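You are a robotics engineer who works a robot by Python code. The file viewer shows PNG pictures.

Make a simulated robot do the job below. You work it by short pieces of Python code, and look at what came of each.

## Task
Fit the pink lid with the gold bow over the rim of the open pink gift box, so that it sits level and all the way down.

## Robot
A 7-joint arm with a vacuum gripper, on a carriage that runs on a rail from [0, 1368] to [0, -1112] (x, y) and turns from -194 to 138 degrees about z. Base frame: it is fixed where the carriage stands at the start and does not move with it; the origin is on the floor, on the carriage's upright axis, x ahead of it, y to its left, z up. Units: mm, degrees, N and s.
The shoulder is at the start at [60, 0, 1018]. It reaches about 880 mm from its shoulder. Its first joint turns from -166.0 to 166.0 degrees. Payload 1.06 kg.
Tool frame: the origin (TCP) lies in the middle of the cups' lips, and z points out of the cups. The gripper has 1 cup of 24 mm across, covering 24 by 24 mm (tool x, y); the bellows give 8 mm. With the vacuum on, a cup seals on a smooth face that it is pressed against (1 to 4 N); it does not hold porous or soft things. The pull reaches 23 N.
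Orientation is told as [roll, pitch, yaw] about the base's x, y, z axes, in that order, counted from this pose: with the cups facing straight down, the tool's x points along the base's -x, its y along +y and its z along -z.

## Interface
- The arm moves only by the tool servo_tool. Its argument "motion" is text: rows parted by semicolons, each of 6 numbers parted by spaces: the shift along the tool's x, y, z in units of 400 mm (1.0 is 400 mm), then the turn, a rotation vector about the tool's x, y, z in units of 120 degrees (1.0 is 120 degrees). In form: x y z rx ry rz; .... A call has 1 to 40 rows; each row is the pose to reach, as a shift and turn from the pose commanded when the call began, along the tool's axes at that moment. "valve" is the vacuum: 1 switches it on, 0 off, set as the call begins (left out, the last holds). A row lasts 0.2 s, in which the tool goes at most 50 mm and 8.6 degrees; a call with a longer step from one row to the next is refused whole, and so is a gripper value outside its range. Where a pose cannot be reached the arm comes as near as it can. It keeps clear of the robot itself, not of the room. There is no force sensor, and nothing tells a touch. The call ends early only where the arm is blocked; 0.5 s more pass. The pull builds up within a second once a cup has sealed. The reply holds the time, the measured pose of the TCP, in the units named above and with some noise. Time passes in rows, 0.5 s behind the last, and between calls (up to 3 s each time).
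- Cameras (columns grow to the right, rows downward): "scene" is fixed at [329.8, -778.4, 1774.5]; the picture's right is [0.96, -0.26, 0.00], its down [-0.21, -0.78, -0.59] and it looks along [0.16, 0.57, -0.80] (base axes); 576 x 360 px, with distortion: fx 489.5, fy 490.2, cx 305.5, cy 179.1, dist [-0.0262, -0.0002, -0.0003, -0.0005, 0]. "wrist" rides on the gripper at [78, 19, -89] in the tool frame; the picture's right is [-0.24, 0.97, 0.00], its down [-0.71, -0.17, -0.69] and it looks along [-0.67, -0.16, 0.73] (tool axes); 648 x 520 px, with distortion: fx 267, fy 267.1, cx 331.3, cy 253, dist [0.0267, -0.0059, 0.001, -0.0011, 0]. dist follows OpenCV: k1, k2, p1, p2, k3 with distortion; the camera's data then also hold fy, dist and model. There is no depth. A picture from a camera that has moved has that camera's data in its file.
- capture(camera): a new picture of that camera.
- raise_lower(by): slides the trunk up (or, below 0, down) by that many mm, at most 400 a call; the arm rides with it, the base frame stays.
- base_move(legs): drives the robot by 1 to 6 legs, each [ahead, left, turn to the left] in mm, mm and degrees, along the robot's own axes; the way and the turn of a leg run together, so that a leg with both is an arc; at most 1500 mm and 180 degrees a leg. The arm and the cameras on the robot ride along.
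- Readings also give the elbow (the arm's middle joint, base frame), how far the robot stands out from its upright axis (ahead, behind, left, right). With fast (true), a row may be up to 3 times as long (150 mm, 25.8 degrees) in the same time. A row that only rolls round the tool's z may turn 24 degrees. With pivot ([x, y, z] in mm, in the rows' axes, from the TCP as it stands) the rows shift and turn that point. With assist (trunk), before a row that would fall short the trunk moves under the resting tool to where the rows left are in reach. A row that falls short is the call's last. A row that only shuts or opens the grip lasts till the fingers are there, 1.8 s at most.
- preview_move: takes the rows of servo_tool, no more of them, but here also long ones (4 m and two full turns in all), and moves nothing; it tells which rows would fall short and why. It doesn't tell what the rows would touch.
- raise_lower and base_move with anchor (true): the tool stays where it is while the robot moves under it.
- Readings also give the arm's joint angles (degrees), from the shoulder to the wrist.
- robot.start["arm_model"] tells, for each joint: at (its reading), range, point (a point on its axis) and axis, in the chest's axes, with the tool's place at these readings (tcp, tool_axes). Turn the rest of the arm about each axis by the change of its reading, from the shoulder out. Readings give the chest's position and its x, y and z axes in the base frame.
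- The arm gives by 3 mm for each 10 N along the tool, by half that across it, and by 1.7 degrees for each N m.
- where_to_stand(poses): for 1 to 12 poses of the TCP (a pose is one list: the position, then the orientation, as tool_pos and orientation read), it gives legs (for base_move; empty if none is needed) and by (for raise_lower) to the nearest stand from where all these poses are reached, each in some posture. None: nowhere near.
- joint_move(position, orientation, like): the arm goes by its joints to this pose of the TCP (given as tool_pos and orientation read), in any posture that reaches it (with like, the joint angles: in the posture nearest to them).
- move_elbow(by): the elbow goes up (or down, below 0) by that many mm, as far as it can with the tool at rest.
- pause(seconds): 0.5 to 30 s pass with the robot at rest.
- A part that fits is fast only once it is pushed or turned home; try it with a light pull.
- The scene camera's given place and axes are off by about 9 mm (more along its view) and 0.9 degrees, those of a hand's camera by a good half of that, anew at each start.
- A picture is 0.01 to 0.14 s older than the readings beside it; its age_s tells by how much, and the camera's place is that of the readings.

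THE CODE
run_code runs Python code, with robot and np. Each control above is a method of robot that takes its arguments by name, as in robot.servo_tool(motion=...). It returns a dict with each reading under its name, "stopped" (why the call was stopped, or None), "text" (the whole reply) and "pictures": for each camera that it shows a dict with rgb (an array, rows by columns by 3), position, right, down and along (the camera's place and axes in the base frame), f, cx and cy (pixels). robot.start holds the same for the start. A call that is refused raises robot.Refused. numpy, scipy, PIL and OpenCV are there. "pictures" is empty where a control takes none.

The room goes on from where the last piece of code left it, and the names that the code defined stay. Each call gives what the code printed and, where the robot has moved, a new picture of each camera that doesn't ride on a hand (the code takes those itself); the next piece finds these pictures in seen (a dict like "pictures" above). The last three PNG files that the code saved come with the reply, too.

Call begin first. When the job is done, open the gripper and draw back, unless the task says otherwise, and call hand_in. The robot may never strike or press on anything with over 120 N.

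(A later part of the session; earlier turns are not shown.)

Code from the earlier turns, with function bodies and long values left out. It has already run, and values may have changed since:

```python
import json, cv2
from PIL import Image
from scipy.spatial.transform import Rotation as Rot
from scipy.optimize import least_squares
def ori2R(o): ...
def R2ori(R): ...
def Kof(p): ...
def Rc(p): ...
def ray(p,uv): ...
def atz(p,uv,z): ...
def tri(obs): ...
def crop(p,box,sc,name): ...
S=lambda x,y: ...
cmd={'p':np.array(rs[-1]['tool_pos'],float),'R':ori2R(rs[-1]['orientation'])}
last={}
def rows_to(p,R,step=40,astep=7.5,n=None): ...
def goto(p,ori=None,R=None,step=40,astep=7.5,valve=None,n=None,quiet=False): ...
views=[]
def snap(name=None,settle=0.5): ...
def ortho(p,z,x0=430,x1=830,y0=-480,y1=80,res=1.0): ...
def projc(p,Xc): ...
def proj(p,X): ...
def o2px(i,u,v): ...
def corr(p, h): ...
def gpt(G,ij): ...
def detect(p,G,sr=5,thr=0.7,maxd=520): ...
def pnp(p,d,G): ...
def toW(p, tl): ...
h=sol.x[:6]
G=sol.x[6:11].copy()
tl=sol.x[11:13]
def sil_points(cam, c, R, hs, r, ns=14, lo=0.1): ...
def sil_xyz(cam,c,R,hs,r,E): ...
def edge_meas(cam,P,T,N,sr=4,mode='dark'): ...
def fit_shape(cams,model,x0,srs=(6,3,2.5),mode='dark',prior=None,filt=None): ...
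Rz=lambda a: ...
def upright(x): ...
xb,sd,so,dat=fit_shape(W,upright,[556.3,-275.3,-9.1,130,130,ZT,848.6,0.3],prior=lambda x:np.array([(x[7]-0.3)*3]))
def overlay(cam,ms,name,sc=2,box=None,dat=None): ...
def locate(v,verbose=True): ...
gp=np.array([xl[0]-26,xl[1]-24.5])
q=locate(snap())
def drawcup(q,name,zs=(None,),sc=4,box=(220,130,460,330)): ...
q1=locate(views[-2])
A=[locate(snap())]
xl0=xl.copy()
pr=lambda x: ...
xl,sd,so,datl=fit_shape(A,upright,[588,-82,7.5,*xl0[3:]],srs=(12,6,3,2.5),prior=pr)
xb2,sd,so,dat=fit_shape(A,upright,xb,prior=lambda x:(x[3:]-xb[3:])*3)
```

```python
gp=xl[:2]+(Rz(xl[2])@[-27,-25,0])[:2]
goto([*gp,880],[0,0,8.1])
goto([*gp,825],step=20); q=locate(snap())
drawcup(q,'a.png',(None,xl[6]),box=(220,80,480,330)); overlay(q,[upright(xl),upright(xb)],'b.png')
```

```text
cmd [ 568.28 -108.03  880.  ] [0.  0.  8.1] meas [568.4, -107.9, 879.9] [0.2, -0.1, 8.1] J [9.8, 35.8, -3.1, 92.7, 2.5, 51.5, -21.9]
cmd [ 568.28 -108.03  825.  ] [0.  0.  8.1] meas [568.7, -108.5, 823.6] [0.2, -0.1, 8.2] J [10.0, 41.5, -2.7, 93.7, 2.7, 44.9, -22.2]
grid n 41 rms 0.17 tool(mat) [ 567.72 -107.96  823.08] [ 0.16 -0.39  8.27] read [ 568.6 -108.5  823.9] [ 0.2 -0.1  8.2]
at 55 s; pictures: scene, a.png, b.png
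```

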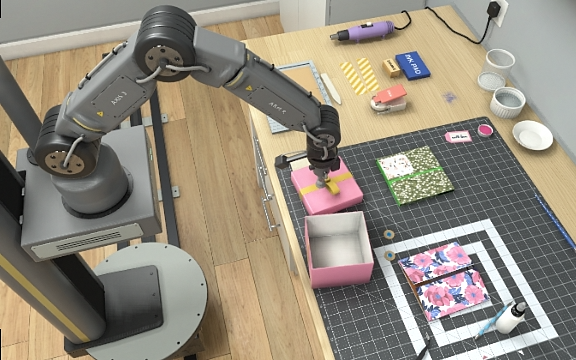

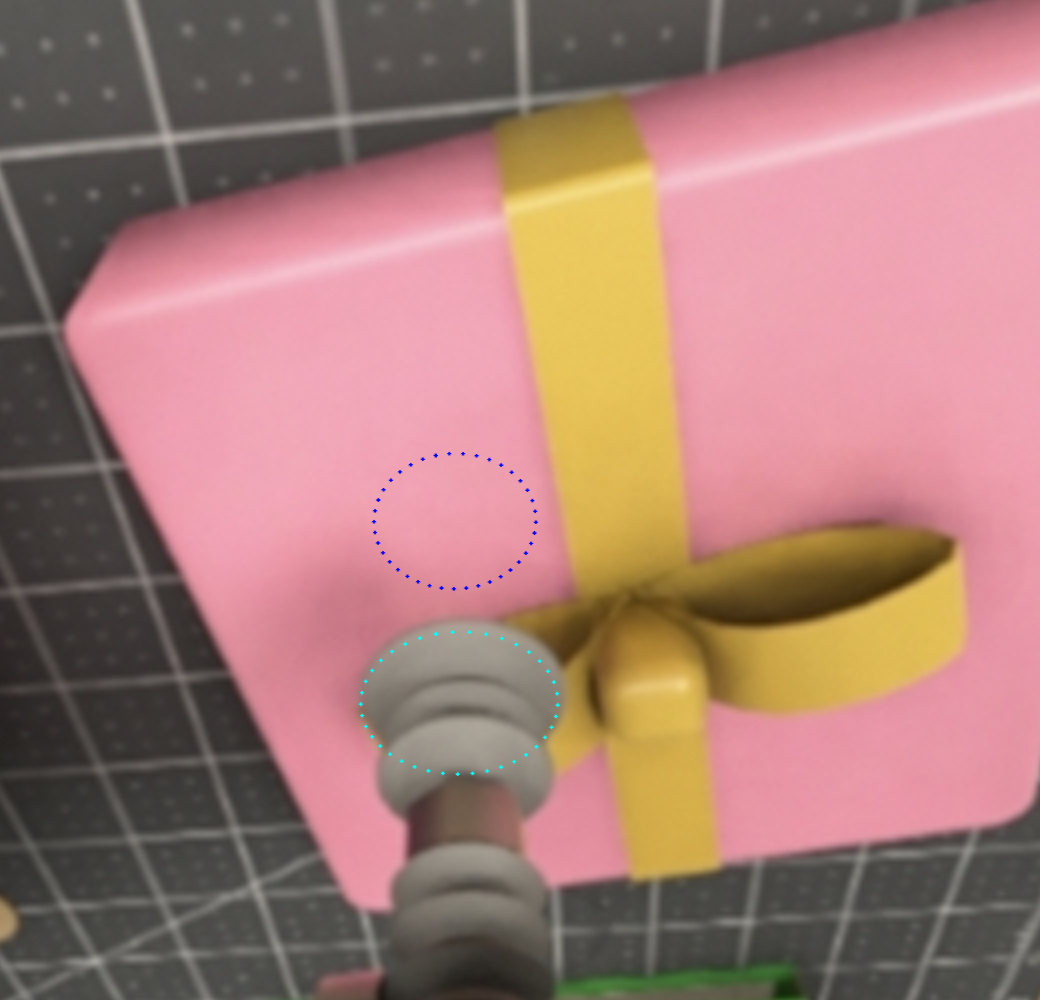

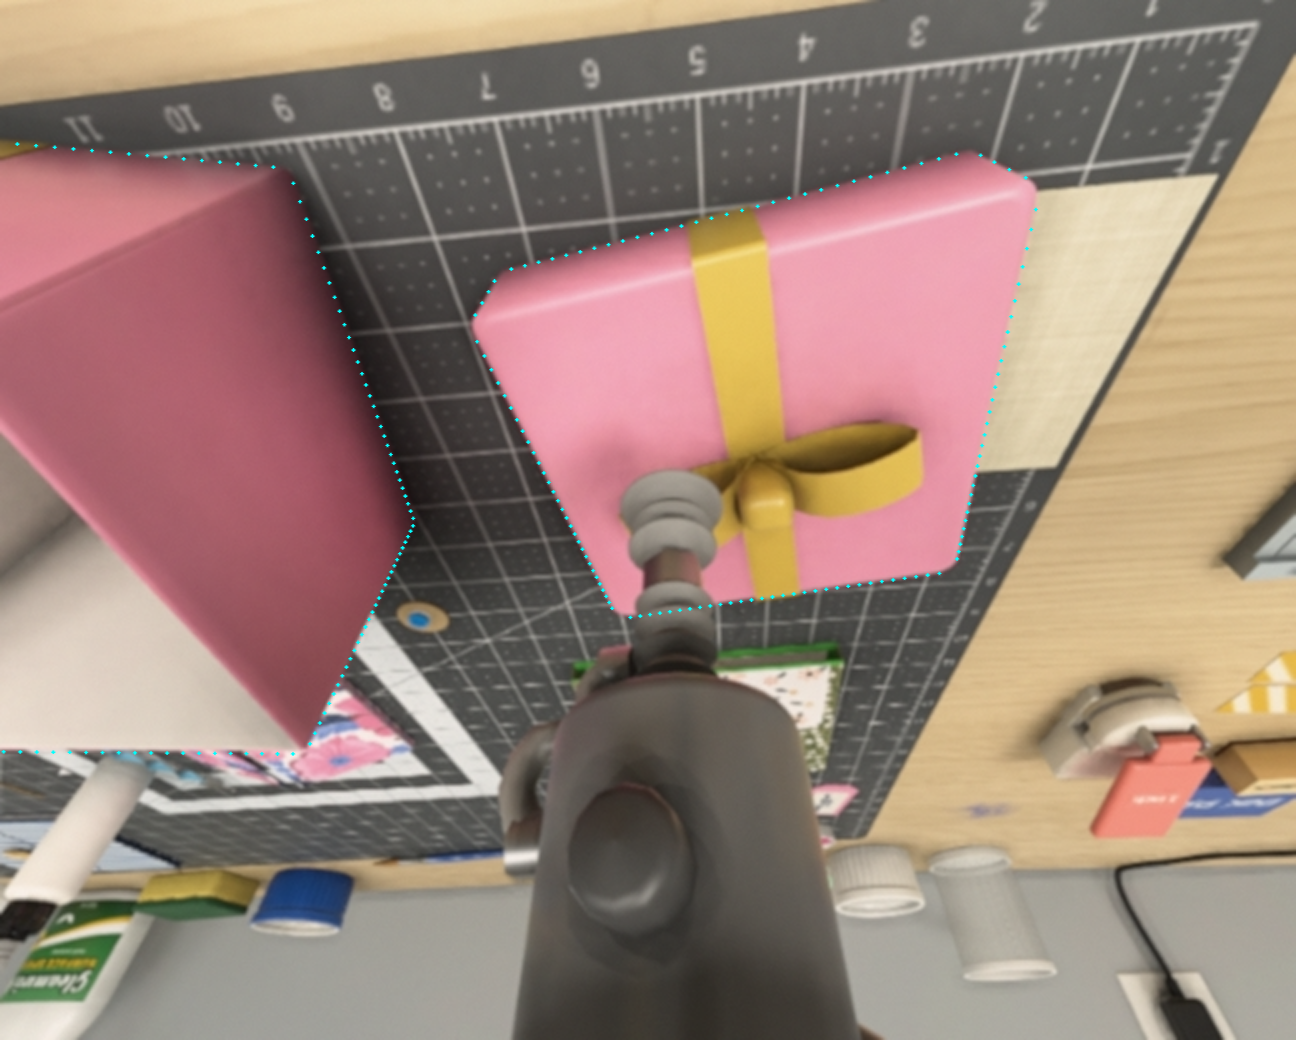

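```python
goto([*gp,792],step=12); q=locate(snap()); drawcup(q,'a.png',(xl[6],))
goto([*gp,781],step=4,valve=1); q=locate(snap(settle=1.0)); drawcup(q,'b.png',(xl[6],)); overlay(q,[upright(xl),upright(xb)],'c.png')
print(last['r']['text'])
qgrip=q
```

```text
cmd [ 568.28 -108.03  792.  ] [0.  0.  8.1] meas [568.3, -107.3, 792.1] [0.2, -0.1, 8.2] J [10.2, 45.1, -2.5, 93.3, 2.8, 41.5, -22.3]
grid n 34 rms 0.17 tool(mat) [ 567.24 -106.26  791.99] [ 0.14 -0.19  8.28] read [ 568.3 -107.3  792.3] [ 0.2 -0.1  8.2]
cmd [ 568.28 -108.03  781.  ] [0.  0.  8.1] meas [568.1, -107.7, 782.7] [0.2, -0.1, 8.2] J [10.3, 46.4, -2.4, 93.1, 2.9, 40.5, -22.3]
grid n 28 rms 0.18 tool(mat) [ 567.24 -108.28  782.6 ] [ 0.11 -0.32  8.15] read [ 568.1 -107.7  782.2] [ 0.2 -0.1  8.2]
clock: 57.6
tool_pos: [568.1, -107.7, 782.7]
orientation: [0.2, -0.1, 8.2]
joint angles: [10.3, 46.4, -2.4, 93.1, 2.9, 40.5, -22.3]
elbow: [323.4, -48.8, 1218.7]
joints allow a turn about the tool's z of: [230.0, -190.0]
trunk travel left (down, up): [-425.0, 165.0]
robot x, y, heading: [-0.9, 3.2, 0.1]
stands out: [621.0, 223.0, 1578.0, 1322.0]
chest position: [0.3, -1.0, 1020.1]
chest axes: [[1.0, 0.0, 0.0002], [0.0, 1.0, 0.0], [-0.0002, 0.0, 1.0]]
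at 59 s; pictures: scene, a.png, b.png, c.png
```

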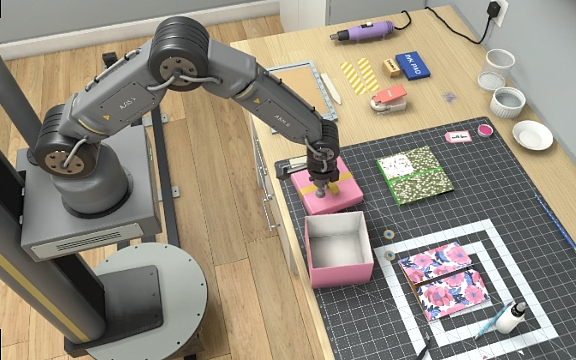

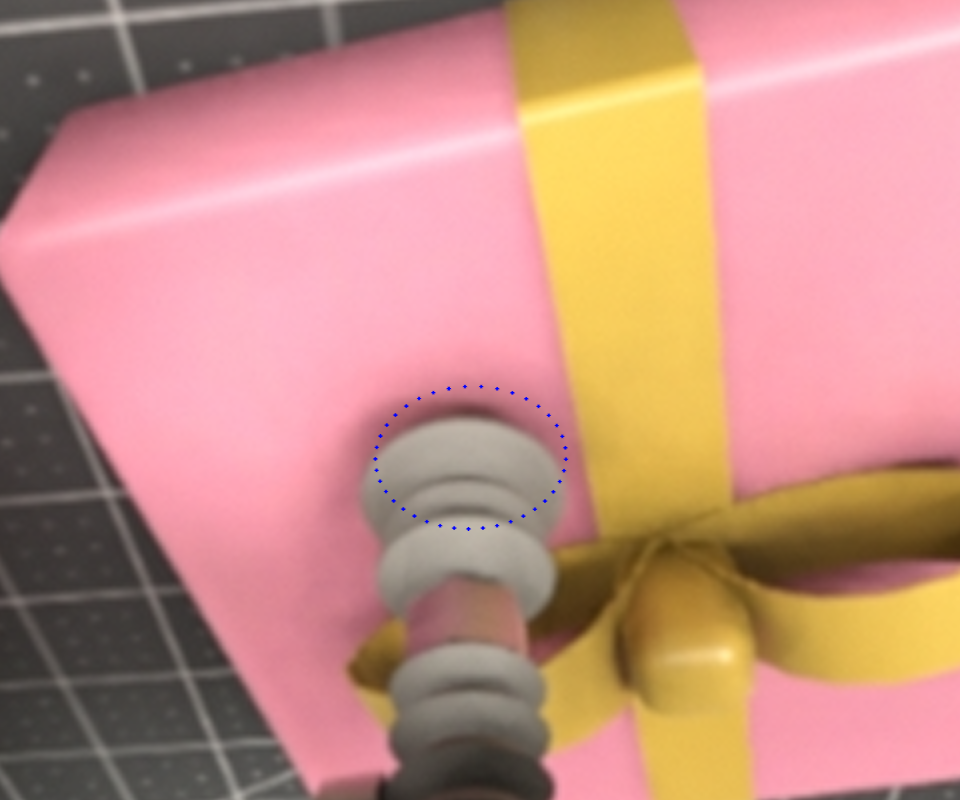

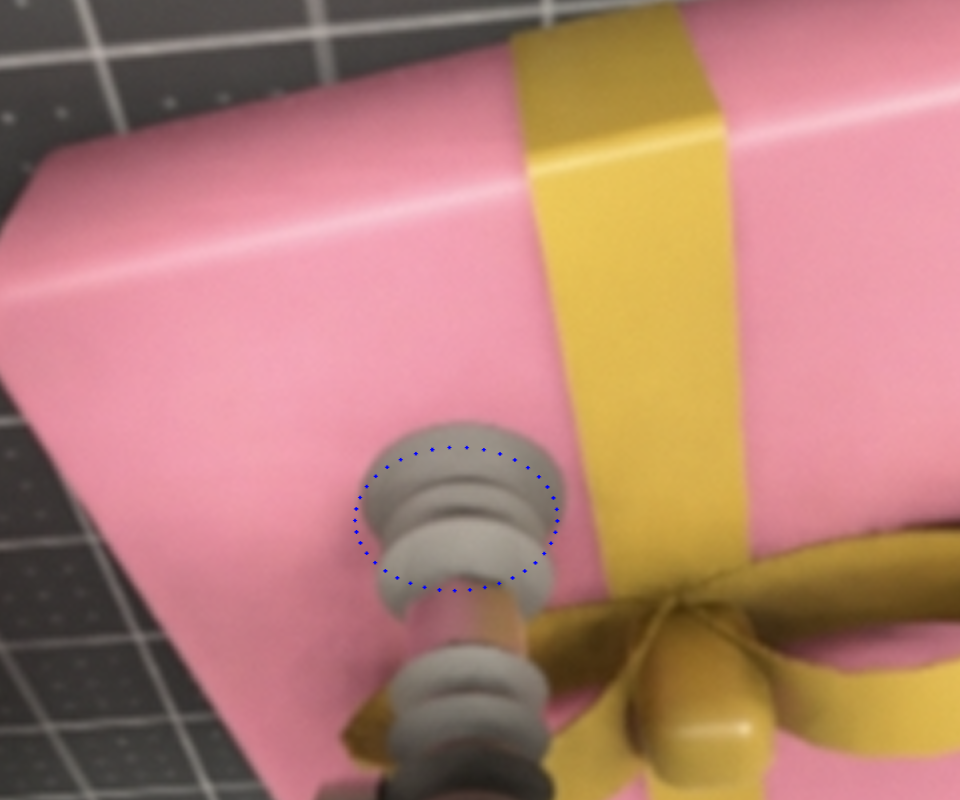

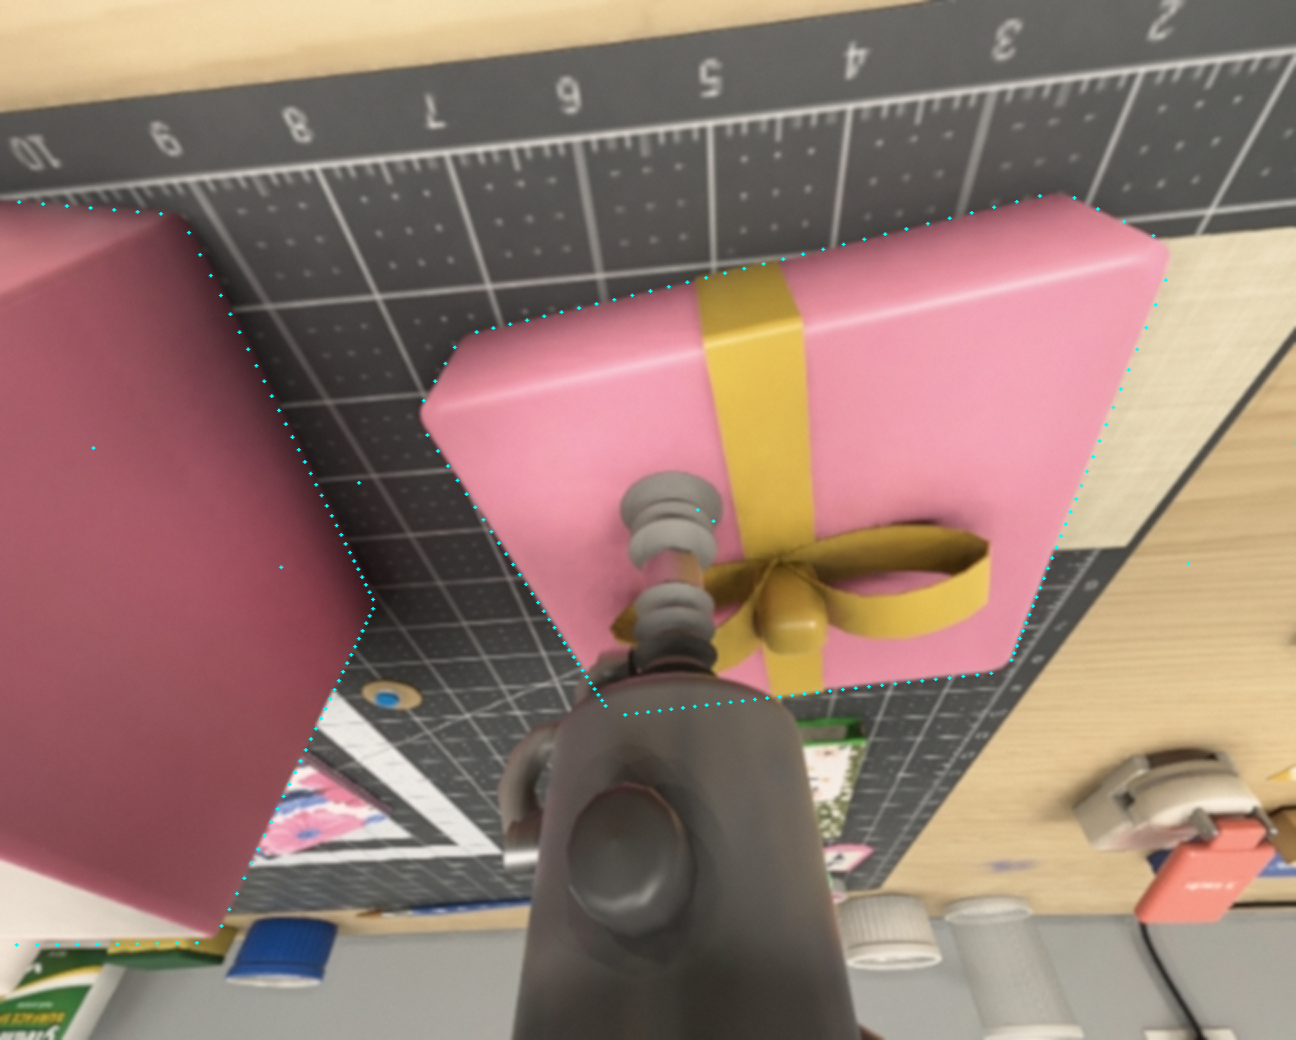

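```python
goto([*gp,779],step=2,valve=1); robot.pause(seconds=1.0)
goto([*gp,805],step=5); q=locate(snap())
LH=np.array([139.4,139.7,36.4])/2; LR=5.95
def lidm(x): # centre of top face xyz, roll pitch yaw
    R=Rot.from_euler('xyz',x[3:6],degrees=True).as_matrix()
    return x[:3]-R[:,2]*LH[2],R,LH,LR
x0=np.r_[xl[:2],xl[6]+23,0,0,xl[2]]
x,sd,so,d_=fit_shape([q],lidm,x0,srs=(12,6,3),mode='pink'); print(x,sd,len(so.fun),np.median(abs(so.fun)))
overlay(q,[lidm(x),upright(xb)],'a.png')
```

```text
cmd [ 568.28 -108.03  779.  ] [0.  0.  8.1] meas [567.9, -108.0, 781.7] [0.2, -0.2, 8.2] J [10.3, 46.5, -2.4, 93.1, 2.9, 40.4, -22.3]
cmd [ 568.28 -108.03  805.  ] [0.  0.  8.1] meas [568.1, -107.7, 805.1] [0.1, -0.2, 8.2] J [10.1, 43.6, -2.5, 93.5, 2.7, 42.8, -22.1]
grid n 24 rms 0.16 tool(mat) [ 567.51 -107.76  805.58] [ 0.21 -0.23  8.29] read [ 568.1 -107.7  804.9] [ 0.2 -0.1  8.2]
[591.63 -79.5  807.5    0.1    0.24   8.16] [0.05 0.14 0.05 0.17 0.06 0.05] 50 0.14453676407486557
at 62 s; pictures: scene, a.png
```

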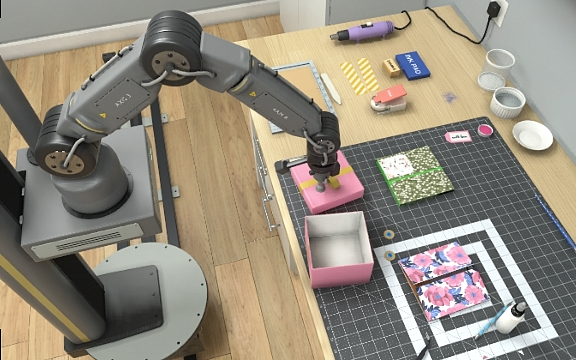

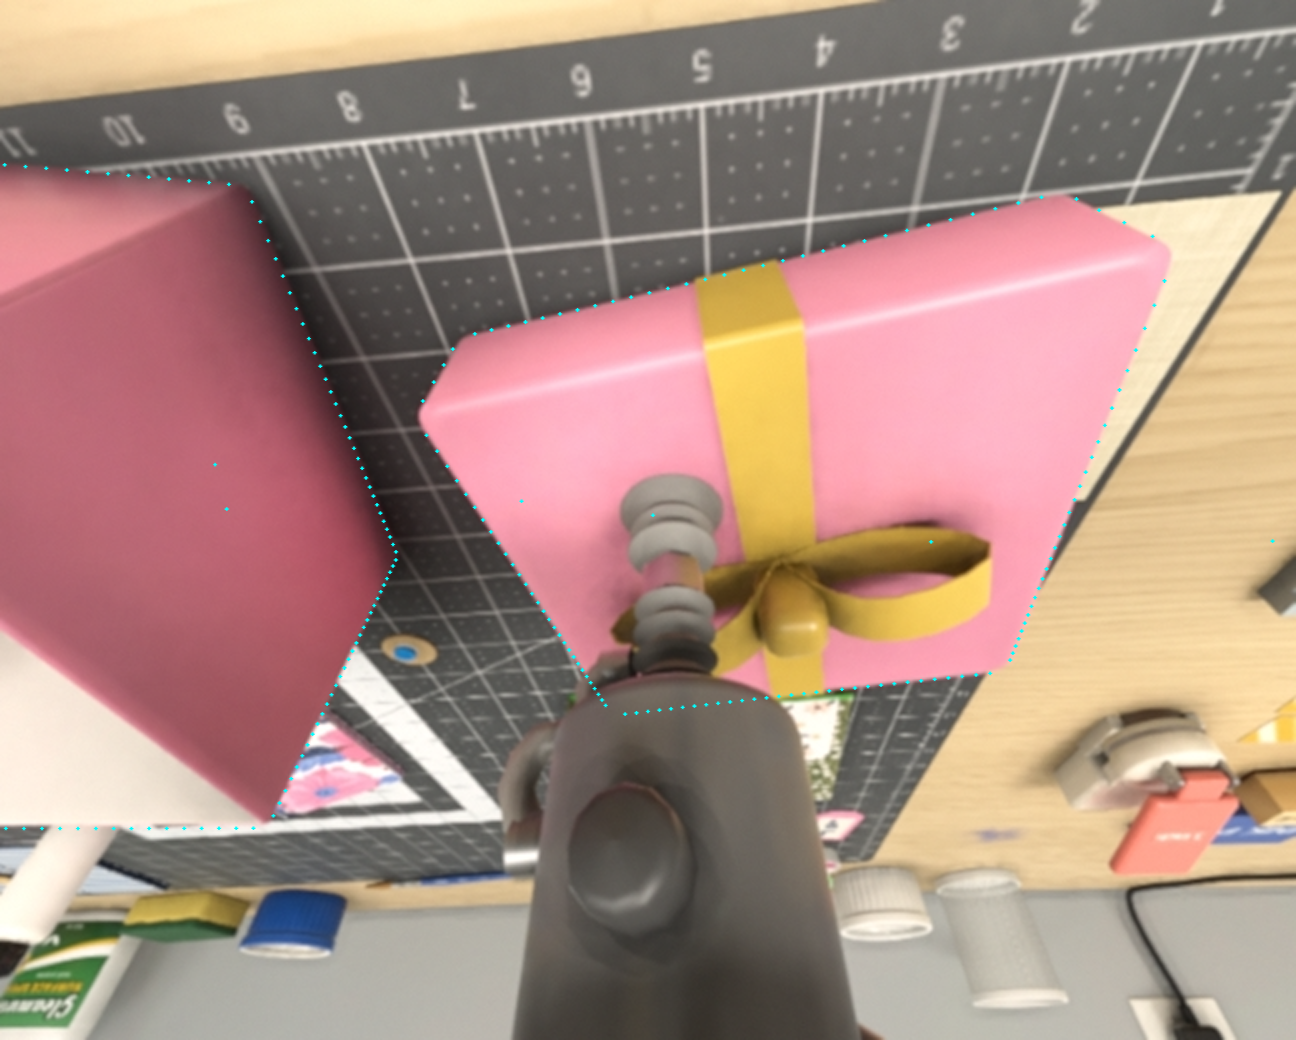

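```python
def lid_now(q,name=None):
    global rel
    R=q['TR']@rel['R']; c=q['T']+q['TR']@rel['c']
    x0=np.r_[c,Rot.from_matrix(R).as_euler('xyz',degrees=True)]
    x,sd,so,d_=fit_shape([q],lidm,x0,srs=(5,3),mode='pink'); print('lid',x,'pred',x0,len(so.fun),'%.2f'%np.median(abs(so.fun)))
    if name: overlay(q,[lidm(x),upright(xb)],name)
    return x
rel={'R':q['TR'].T@lidm(x)[1],'c':q['TR'].T@(x[:3]-q['T'])}
print(rel)
goto([*gp,925],step=20); q=locate(snap()); x=lid_now(q,'a.png'); B=[q]
def tool_for(c,yaw):
    R=Rz(yaw)@rel['R'].T; return np.array(c)-R@rel['c'],R
p,R=tool_for([xb[0],xb[1],927],xb[2]); print(p,R2ori(R))
goto(p,R=R,step=20,astep=3); q=locate(snap()); x=lid_now(q,'b.png'); B.append(q)
xb2,sd,so,dat=fit_shape(B,upright,xb,prior=lambda x:(x[3:]-xb[3:])*10,mode='pink'); print('box',xb2,sd,len(so.fun),np.median(abs(so.fun)))
```

```text
{'R': array([[-1.  , -0.  , -0.01],
       [-0.  ,  1.  ,  0.  ],
       [ 0.01,  0.  , -1.  ]]), 'c': array([-27.95,  24.49,  -1.72])}
cmd [ 568.28 -108.03  925.  ] [0.  0.  8.1] meas [568.0, -107.9, 924.9] [0.1, -0.1, 8.2] J [9.9, 31.9, -2.9, 90.9, 1.9, 57.1, -21.6]
grid n 18 rms 0.09 tool(mat) [ 566.71 -107.63  924.11] [ 0.16 -0.3   8.27] read [ 568.  -107.8  924.5] [ 0.2 -0.1  8.2]
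lid [592.   -79.82 926.37   0.24   0.19   7.98] pred [590.85 -79.38 926.04   0.04   0.18   8.13] 48 0.14
[ 524.24 -294.87  925.  ] [ 0.11 -0.47 -9.09]
cmd [ 524.24 -294.87  925.  ] [ 0.11 -0.47 -9.09] meas [524.6, -295.6, 924.4] [0.2, -0.3, -9.0] J [26.7, 37.0, -8.6, 82.5, 6.3, 60.7, -27.8]
grid n 47 rms 0.08 tool(mat) [ 524.78 -295.53  924.03] [ 0.25 -0.5  -9.05] read [ 524.4 -295.4  924. ] [ 0.2 -0.3 -9. ]
lid [ 555.74 -275.3   927.37    0.14    0.11   -8.92] pred [ 556.22 -275.74  926.1     0.14   -0.03   -9.18] 50 0.14
box [ 555.7  -275.22   -9.13  131.09  131.34  752.69  849.98    2.27] [0.03 0.05 0.05 0.02 0.02 0.02 0.02 0.02] 76 0.16946155788346912
at 67 s; pictures: scene, a.png, b.png
```

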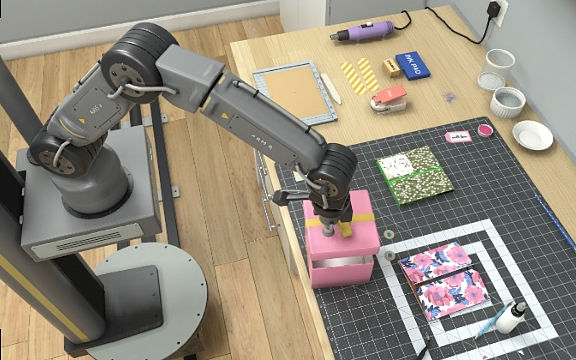

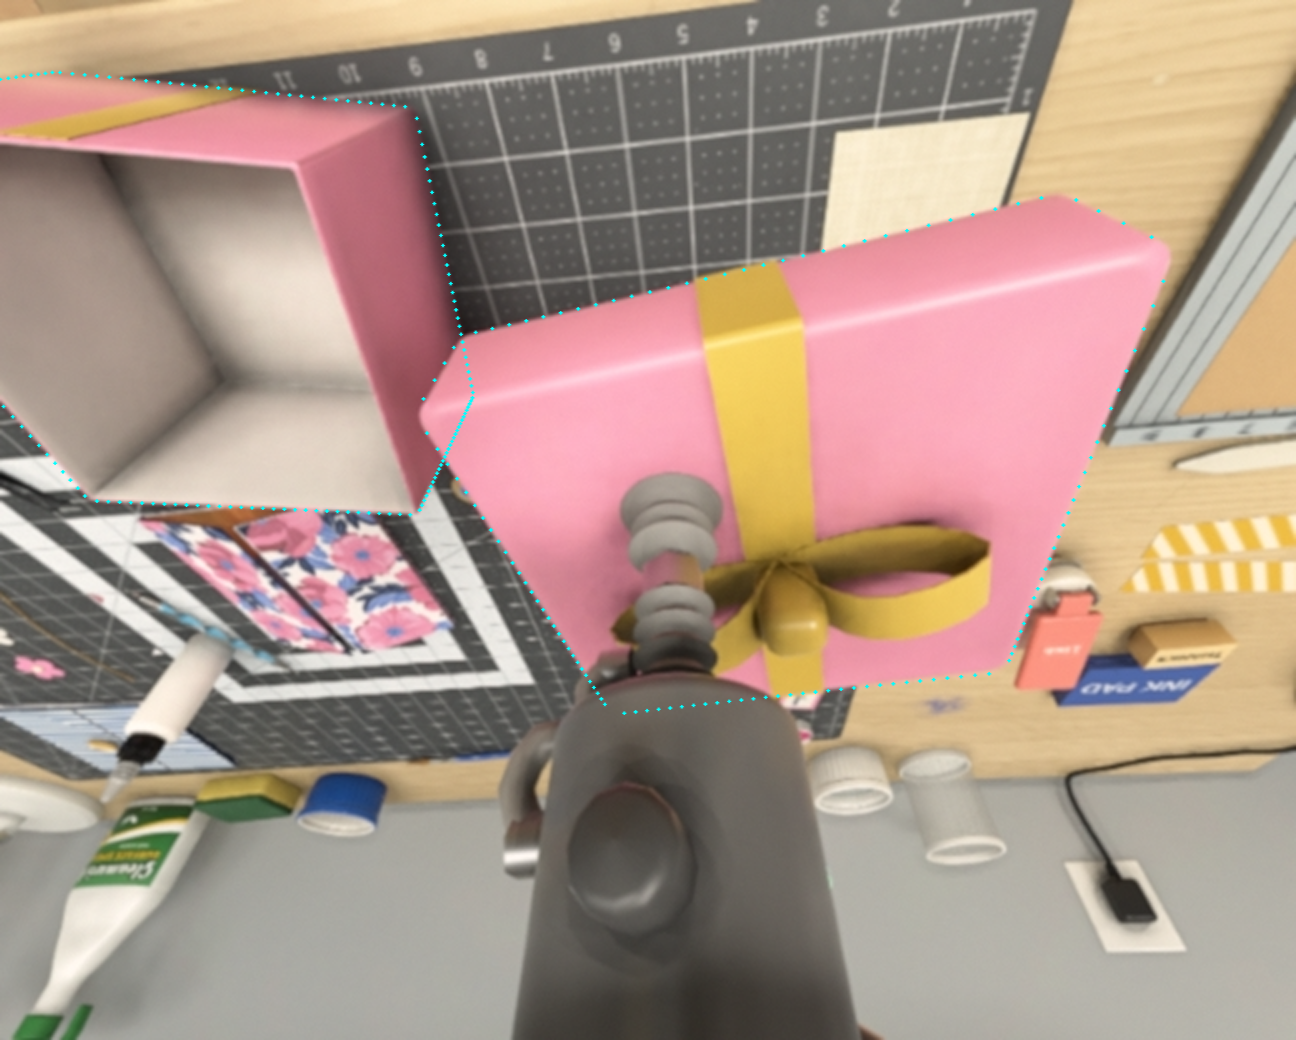

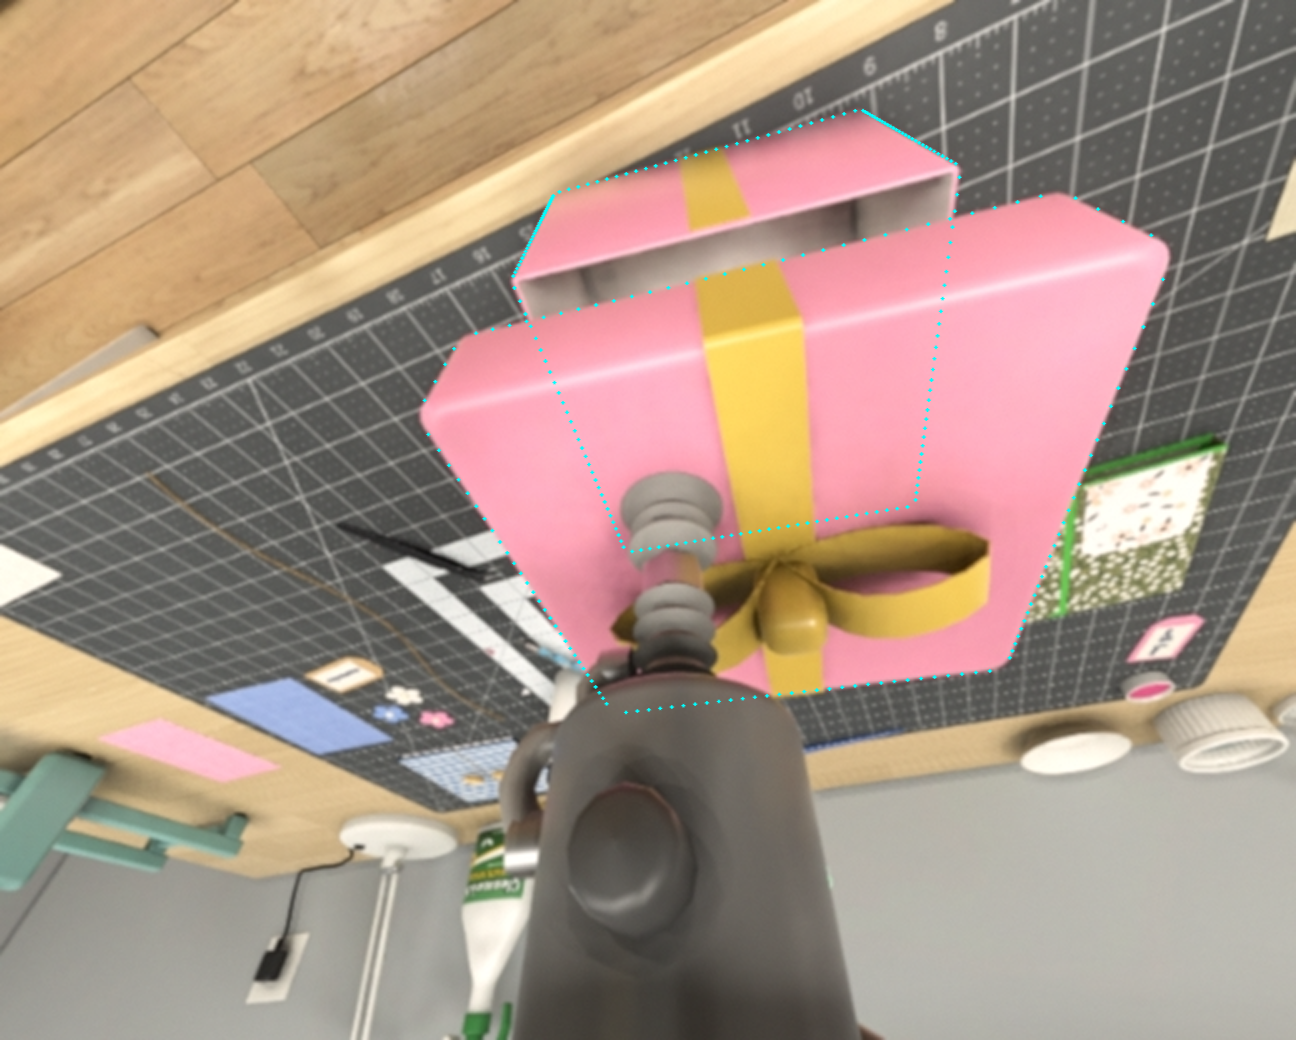

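```python
def correct(x,ztop,gain=1.0,step=8):
    dR=Rz(xb[2]+0.03)@lidm(x)[1].T; rv=Rot.from_matrix(dR).as_rotvec()*gain; dR=Rot.from_rotvec(rv).as_matrix()
    arm=cmd['R']@rel['c']; d=np.array([xb[0],xb[1],ztop])-x[:3]; d[:2]*=gain
    return goto(cmd['p']+d+arm-dR@arm,R=dR@cmd['R'],step=step)
correct(x,888); q=locate(snap(settle=1)); x=lid_now(q,'a.png')
xb2,sd,so,dat=fit_shape([q],upright,xb,prior=lambda x:(x[3:]-xb[3:])*10,mode='pink',srs=(3,2.5)); print('box',xb2,sd,len(so.fun),np.median(abs(so.fun)))
sc_=robot.capture(camera='scene')['pictures']['scene']
Image.fromarray(sc_['rgb']).crop((280,180,400,300)).resize((960,960),Image.LANCZOS).save('b.png')
```

```text
cmd [ 524.11 -294.53  885.64] [-0.03 -0.58 -9.35] meas [524.1, -294.7, 885.9] [0.1, -0.8, -9.4] J [26.9, 39.9, -8.2, 84.7, 7.0, 55.2, -27.8]
grid n 50 rms 0.11 tool(mat) [ 524.13 -293.93  886.56] [ 0.12 -1.05 -9.34] read [ 524.1 -294.7  886.1] [ 0.2 -0.8 -9.4]
lid [ 556.07 -275.7   887.85   -0.06   -0.27   -9.4 ] pred [ 555.64 -274.29  888.84    0.01   -0.58   -9.47] 37 0.09
box [ 555.75 -275.27   -8.96  131.09  131.34  752.7   849.98    2.28] [0.04 0.05 0.12 0.02 0.02 0.02 0.02 0.02] 43 0.08233626555891896
at 69 s; pictures: scene, a.png, b.png
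```

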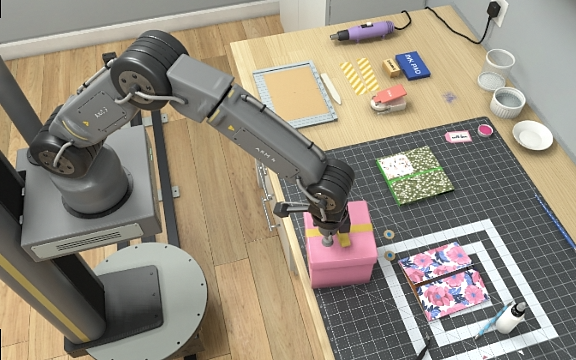

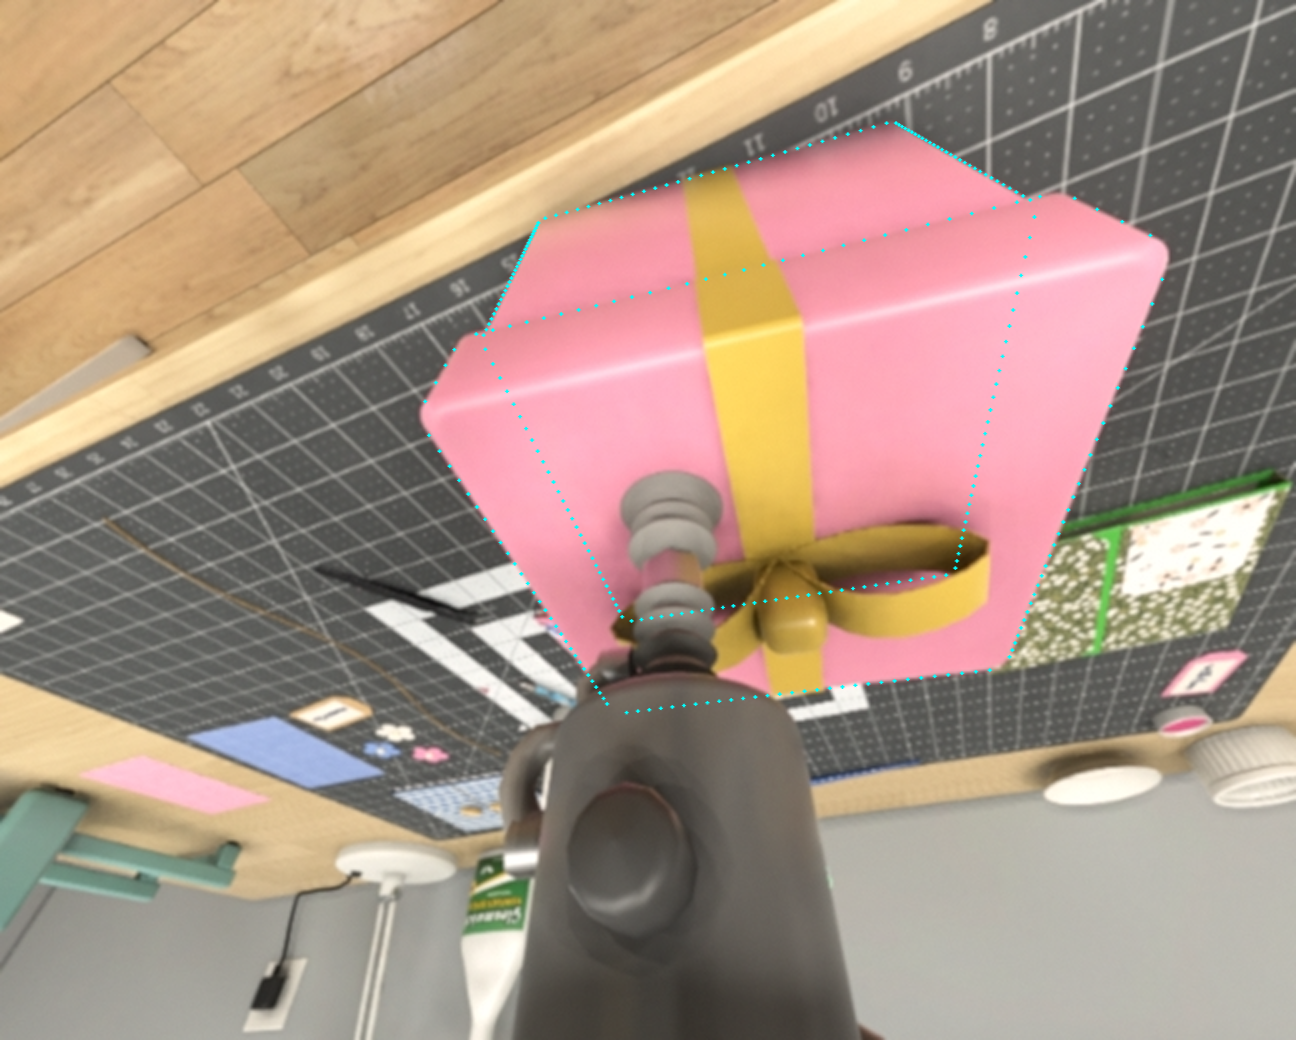

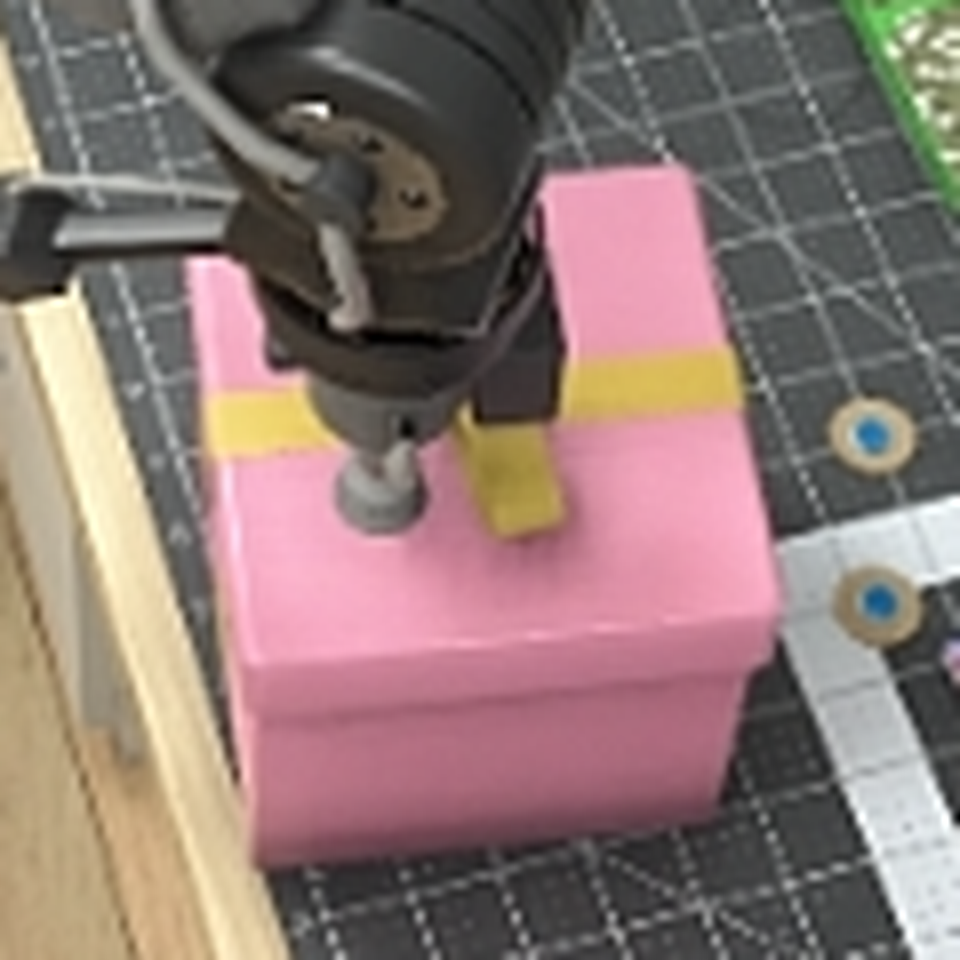

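```python
def boxchk(q):
    xb2,sd,so,dat=fit_shape([q],upright,xb,prior=lambda x:(x[3:]-xb[3:])*10,mode='pink',srs=(4,2.5)); print('box',xb2[:3],len(so.fun),'%.2f'%np.median(abs(so.fun))); return xb2
correct(x,885,gain=0.7,step=2); q=locate(snap(settle=1)); x=lid_now(q)
if np.hypot(*(x[:2]-xb[:2]))<0.8:
    goto(cmd['p']+[0,0,-9],step=1.5); q=locate(snap(settle=1)); x=lid_now(q,'a.png'); boxchk(q)
```

```text
cmd [ 523.89 -294.18  882.87] [ 0.01 -0.39 -9.21] meas [523.1, -294.1, 882.6] [0.2, -0.8, -9.4] J [26.8, 40.2, -8.2, 84.9, 7.0, 54.8, -27.7]
grid n 48 rms 0.09 tool(mat) [ 522.11 -293.94  881.65] [ 0.15 -1.01 -9.42] read [ 523.1 -294.1  882.6] [ 0.2 -0.8 -9.4]
lid [ 554.06 -275.21  884.24    0.71   -0.56   -9.55] pred [ 553.66 -274.36  883.93    0.04   -0.53   -9.55] 32 0.09
at 71 s; pictures: scene
```

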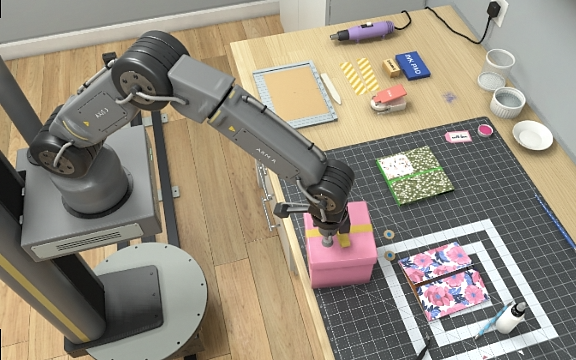

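```python
def fit2(cam,model,x0,srs=(4,2.5),prior=None,ns=40):
    x=np.array(x0,float)
    for sr in srs:
        m=model(x); E=sil_points(cam,*m,ns=ns,lo=0.05); P,T,N=sil_xyz(cam,*m,E)
        M,Un,ok=edge_meas(cam,P,T,N,sr,'pink'); E,M,Un=E[ok],M[ok],Un[ok]
        def f(x):
            rr=((proj(cam,sil_xyz(cam,*model(x),E)[0])-M)*Un).sum(1)
            return rr if prior is None else np.r_[rr,prior(x)]
        so=least_squares(f,x,loss='cauchy',f_scale=0.3); x=so.x
    return x,len(E)
def measure(n=3,name=None,free=False):
    out=[]
    for k in range(n):
        q=locate(snap(),verbose=False)
        R=q['TR']@rel['R']; c=q['T']+q['TR']@rel['c']; x0=np.r_[c,Rot.from_matrix(R).as_euler('xyz',degrees=True)]
        x,n1=fit2(q,lidm,x0,srs=(5,2.5),prior=None if free else (lambda x:(x[3:5]-x0[3:5])*2))
        b,n2=fit2(q,upright,xb,prior=lambda x:(x[3:]-xb[3:])*30)
        print('lid',x,n1,'box',b[:3],n2,'T',q['T'],'read',views[-1]['tp'],views[-1]['to']); out.append(np.r_[x,b[:3]])
    if name: overlay(q,[lidm(x),upright(b)],name)
    m=np.mean(out,0); print('mean',m[:6],'lid-box',m[:2]-m[6:8],m[5]-m[8]); return m[:6]
x=measure(4,'a.png')
```

```text
lid [ 555.82 -274.8   884.17    0.05   -0.36   -9.45] 87 box [ 555.73 -275.27   -8.95] 107 T [ 522.11 -293.94  881.65] read [ 523.1 -294.1  882.6] [ 0.2 -0.8 -9.4]
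lid [ 555.77 -274.81  884.12    0.07   -0.36   -9.43] 86 box [ 555.73 -275.28   -8.93] 104 T [ 522.11 -293.94  881.65] read [ 523.1 -294.1  882.6] [ 0.2 -0.8 -9.4]
lid [ 555.79 -274.8   884.12    0.05   -0.34   -9.46] 87 box [ 555.73 -275.26   -9.  ] 105 T [ 522.1  -293.93  881.65] read [ 523.1 -294.1  882.6] [ 0.2 -0.8 -9.4]
lid [ 555.78 -274.81  884.1     0.06   -0.34   -9.45] 86 box [ 555.72 -275.26   -8.98] 105 T [ 522.1  -293.92  881.65] read [ 523.1 -294.1  882.6] [ 0.2 -0.8 -9.4]
mean [ 555.79 -274.81  884.13    0.06   -0.35   -9.45] lid-box [0.06 0.46] -0.485030629974073
at 73 s; pictures: scene, a.png
```

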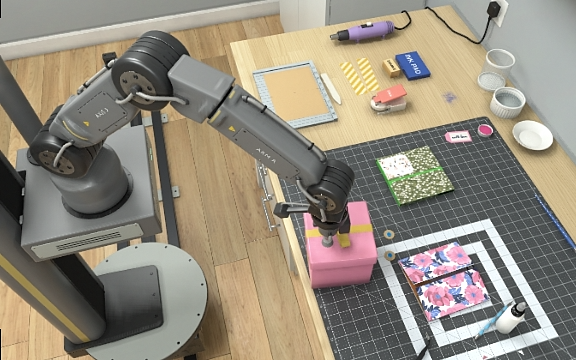

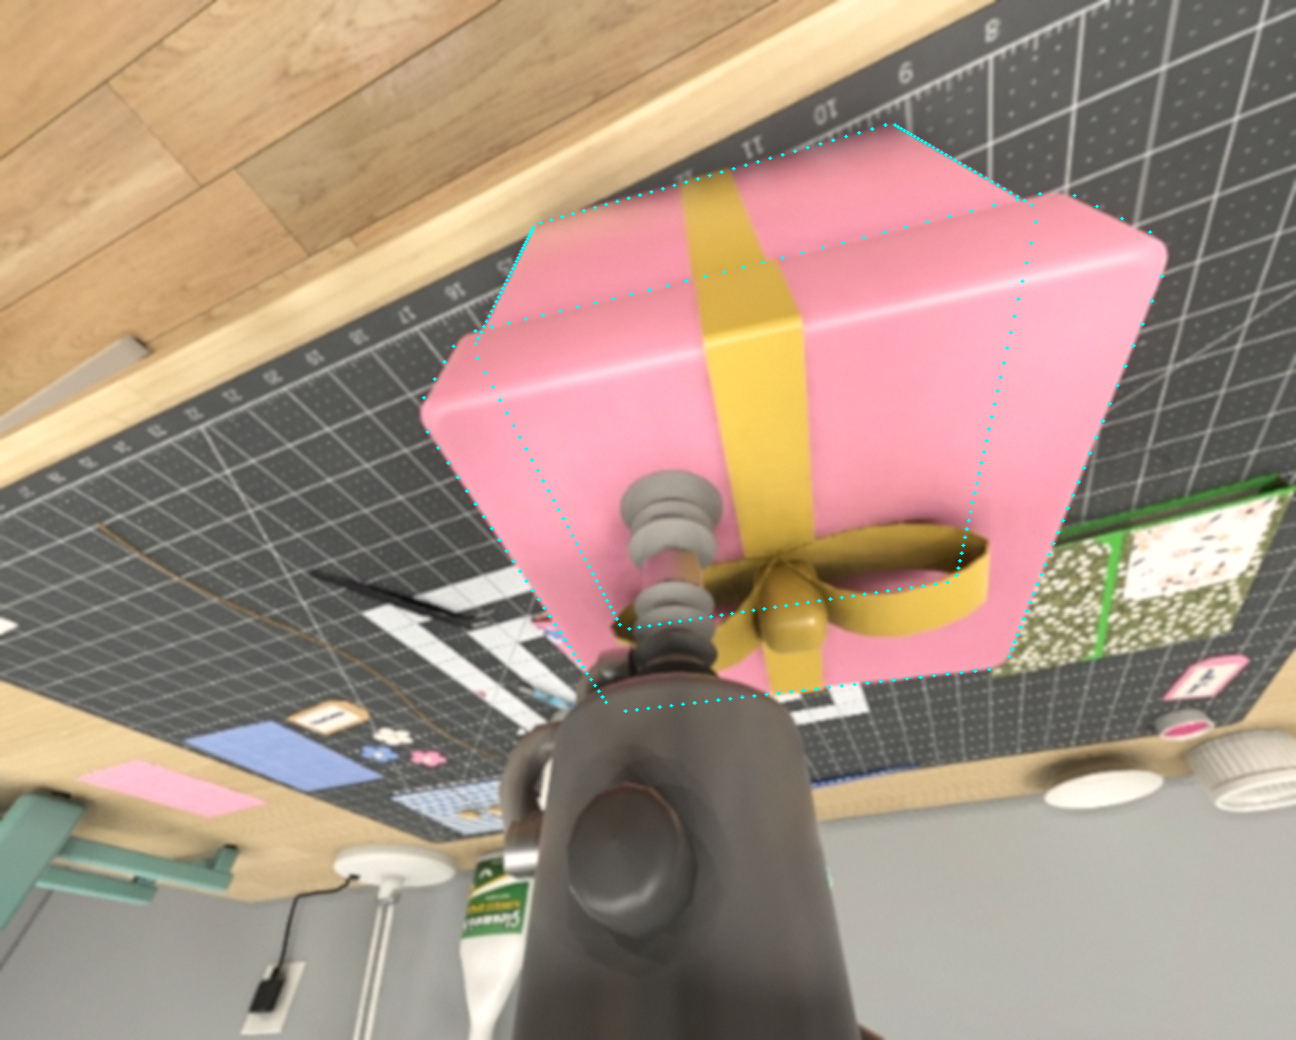

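```python
xb[:3]=[555.71,-275.17,-9.15]
correct(x,884.1,gain=0.8,step=2); x=measure(1)
if np.hypot(*(x[:2]-xb[:2]))<0.8:
    goto(cmd['p']+[0,0,-8],step=1.5); x=measure(1,'a.png')
```

```text
cmd [ 523.91 -294.62  882.99] [-0.04 -0.11 -8.95] meas [524.1, -295.3, 882.7] [0.2, -0.2, -8.9] J [26.9, 40.5, -8.2, 84.4, 6.8, 55.5, -28.1]
lid [ 555.95 -275.45  883.64   -0.01    0.28   -8.88] 93 box [ 555.73 -275.27   -9.  ] 105 T [ 523.25 -294.74  883.32] read [ 524.  -295.2  882.8] [ 0.2 -0.2 -8.9]
mean [ 555.95 -275.45  883.64   -0.01    0.28   -8.88] lid-box [ 0.22 -0.18] 0.1159396573686795
cmd [ 523.91 -294.62  874.99] [-0.04 -0.11 -8.95] meas [523.2, -295.5, 873.3] [0.2, -0.2, -8.9] J [27.0, 41.2, -8.1, 84.6, 6.9, 54.6, -28.2]
lid [ 555.87 -275.5   875.72   -0.1     0.21   -8.91] 97 box [ 555.76 -275.32   -8.91] 95 T [ 523.26 -296.    873.67] read [ 523.2 -295.5  873.5] [ 0.2 -0.2 -8.9]
mean [ 555.87 -275.5   875.72   -0.1     0.21   -8.91] lid-box [ 0.11 -0.18] 0.00010036859797324382
at 76 s; pictures: scene, a.png
```

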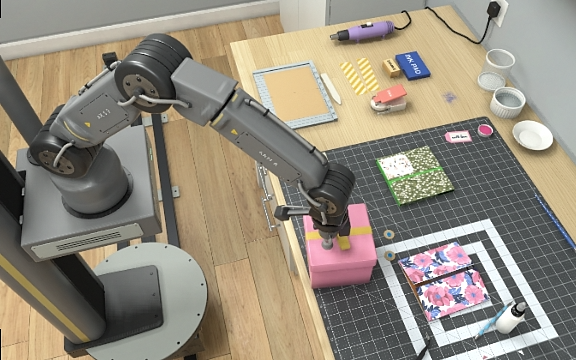

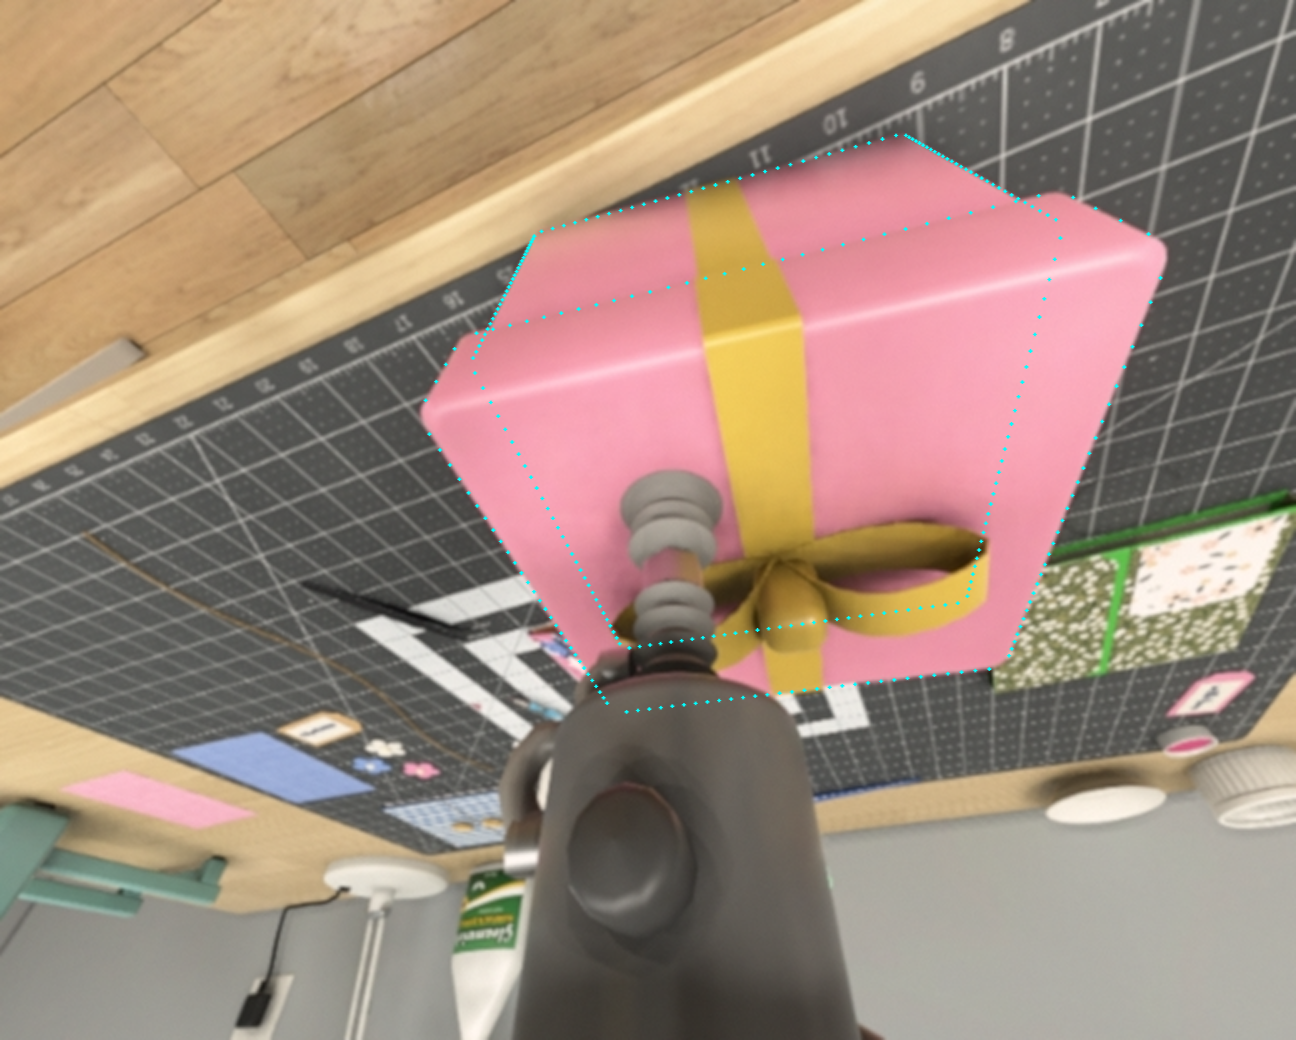

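```python
for dz in (-8,-7,-5):
    goto(cmd['p']+[0,0,dz],step=1.5); x=measure(1,'a.png',free=True)
    if x[2]-(cmd['p'][2]+1)>3 or max(abs(x[3:5]))>1.5: print('resisting'); break
```

```text
cmd [ 523.91 -294.62  866.99] [-0.04 -0.11 -8.95] meas [524.2, -295.0, 866.2] [0.2, -0.2, -8.9] J [27.0, 41.9, -8.0, 84.8, 6.9, 53.7, -28.2]
lid [ 556.12 -275.1   868.23   -0.18    0.2    -8.95] 97 box [ 555.73 -275.31   -8.98] 91 T [ 524.43 -294.87  865.25] read [ 524.1 -295.   866. ] [ 0.2 -0.2 -8.9]
mean [ 556.12 -275.1   868.23   -0.18    0.2    -8.95] lid-box [0.4  0.21] 0.030279458483850163
cmd [ 523.91 -294.62  859.99] [-0.04 -0.11 -8.95] meas [523.8, -295.0, 858.6] [0.2, -0.2, -8.9] J [27.1, 42.5, -7.9, 84.9, 7.0, 53.0, -28.3]
lid [ 556.21 -275.27  861.34   -0.1     0.21   -8.9 ] 97 box [ 555.75 -275.32   -8.96] 83 T [ 523.44 -295.7   858.69] read [ 523.8 -295.   858.8] [ 0.2 -0.2 -8.9]
mean [ 556.21 -275.27  861.34   -0.1     0.21   -8.9 ] lid-box [0.46 0.05] 0.05789561910773777
cmd [ 523.91 -294.62  854.99] [-0.04 -0.11 -8.95] meas [524.4, -293.9, 855.0] [0.2, -0.2, -8.9] J [27.1, 42.9, -7.8, 85.1, 7.1, 52.3, -28.3]
lid [ 555.78 -275.15  856.25   -0.12    0.24   -8.9 ] 97 box [ 555.72 -275.32   -9.01] 82 T [ 524.25 -294.49  854.37] read [ 524.3 -293.9  855.2] [ 0.2 -0.2 -8.9]
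mean [ 555.78 -275.15  856.25   -0.12    0.24   -8.9 ] lid-box [0.05 0.18] 0.11685263876693597
at 81 s; pictures: scene, a.png
```

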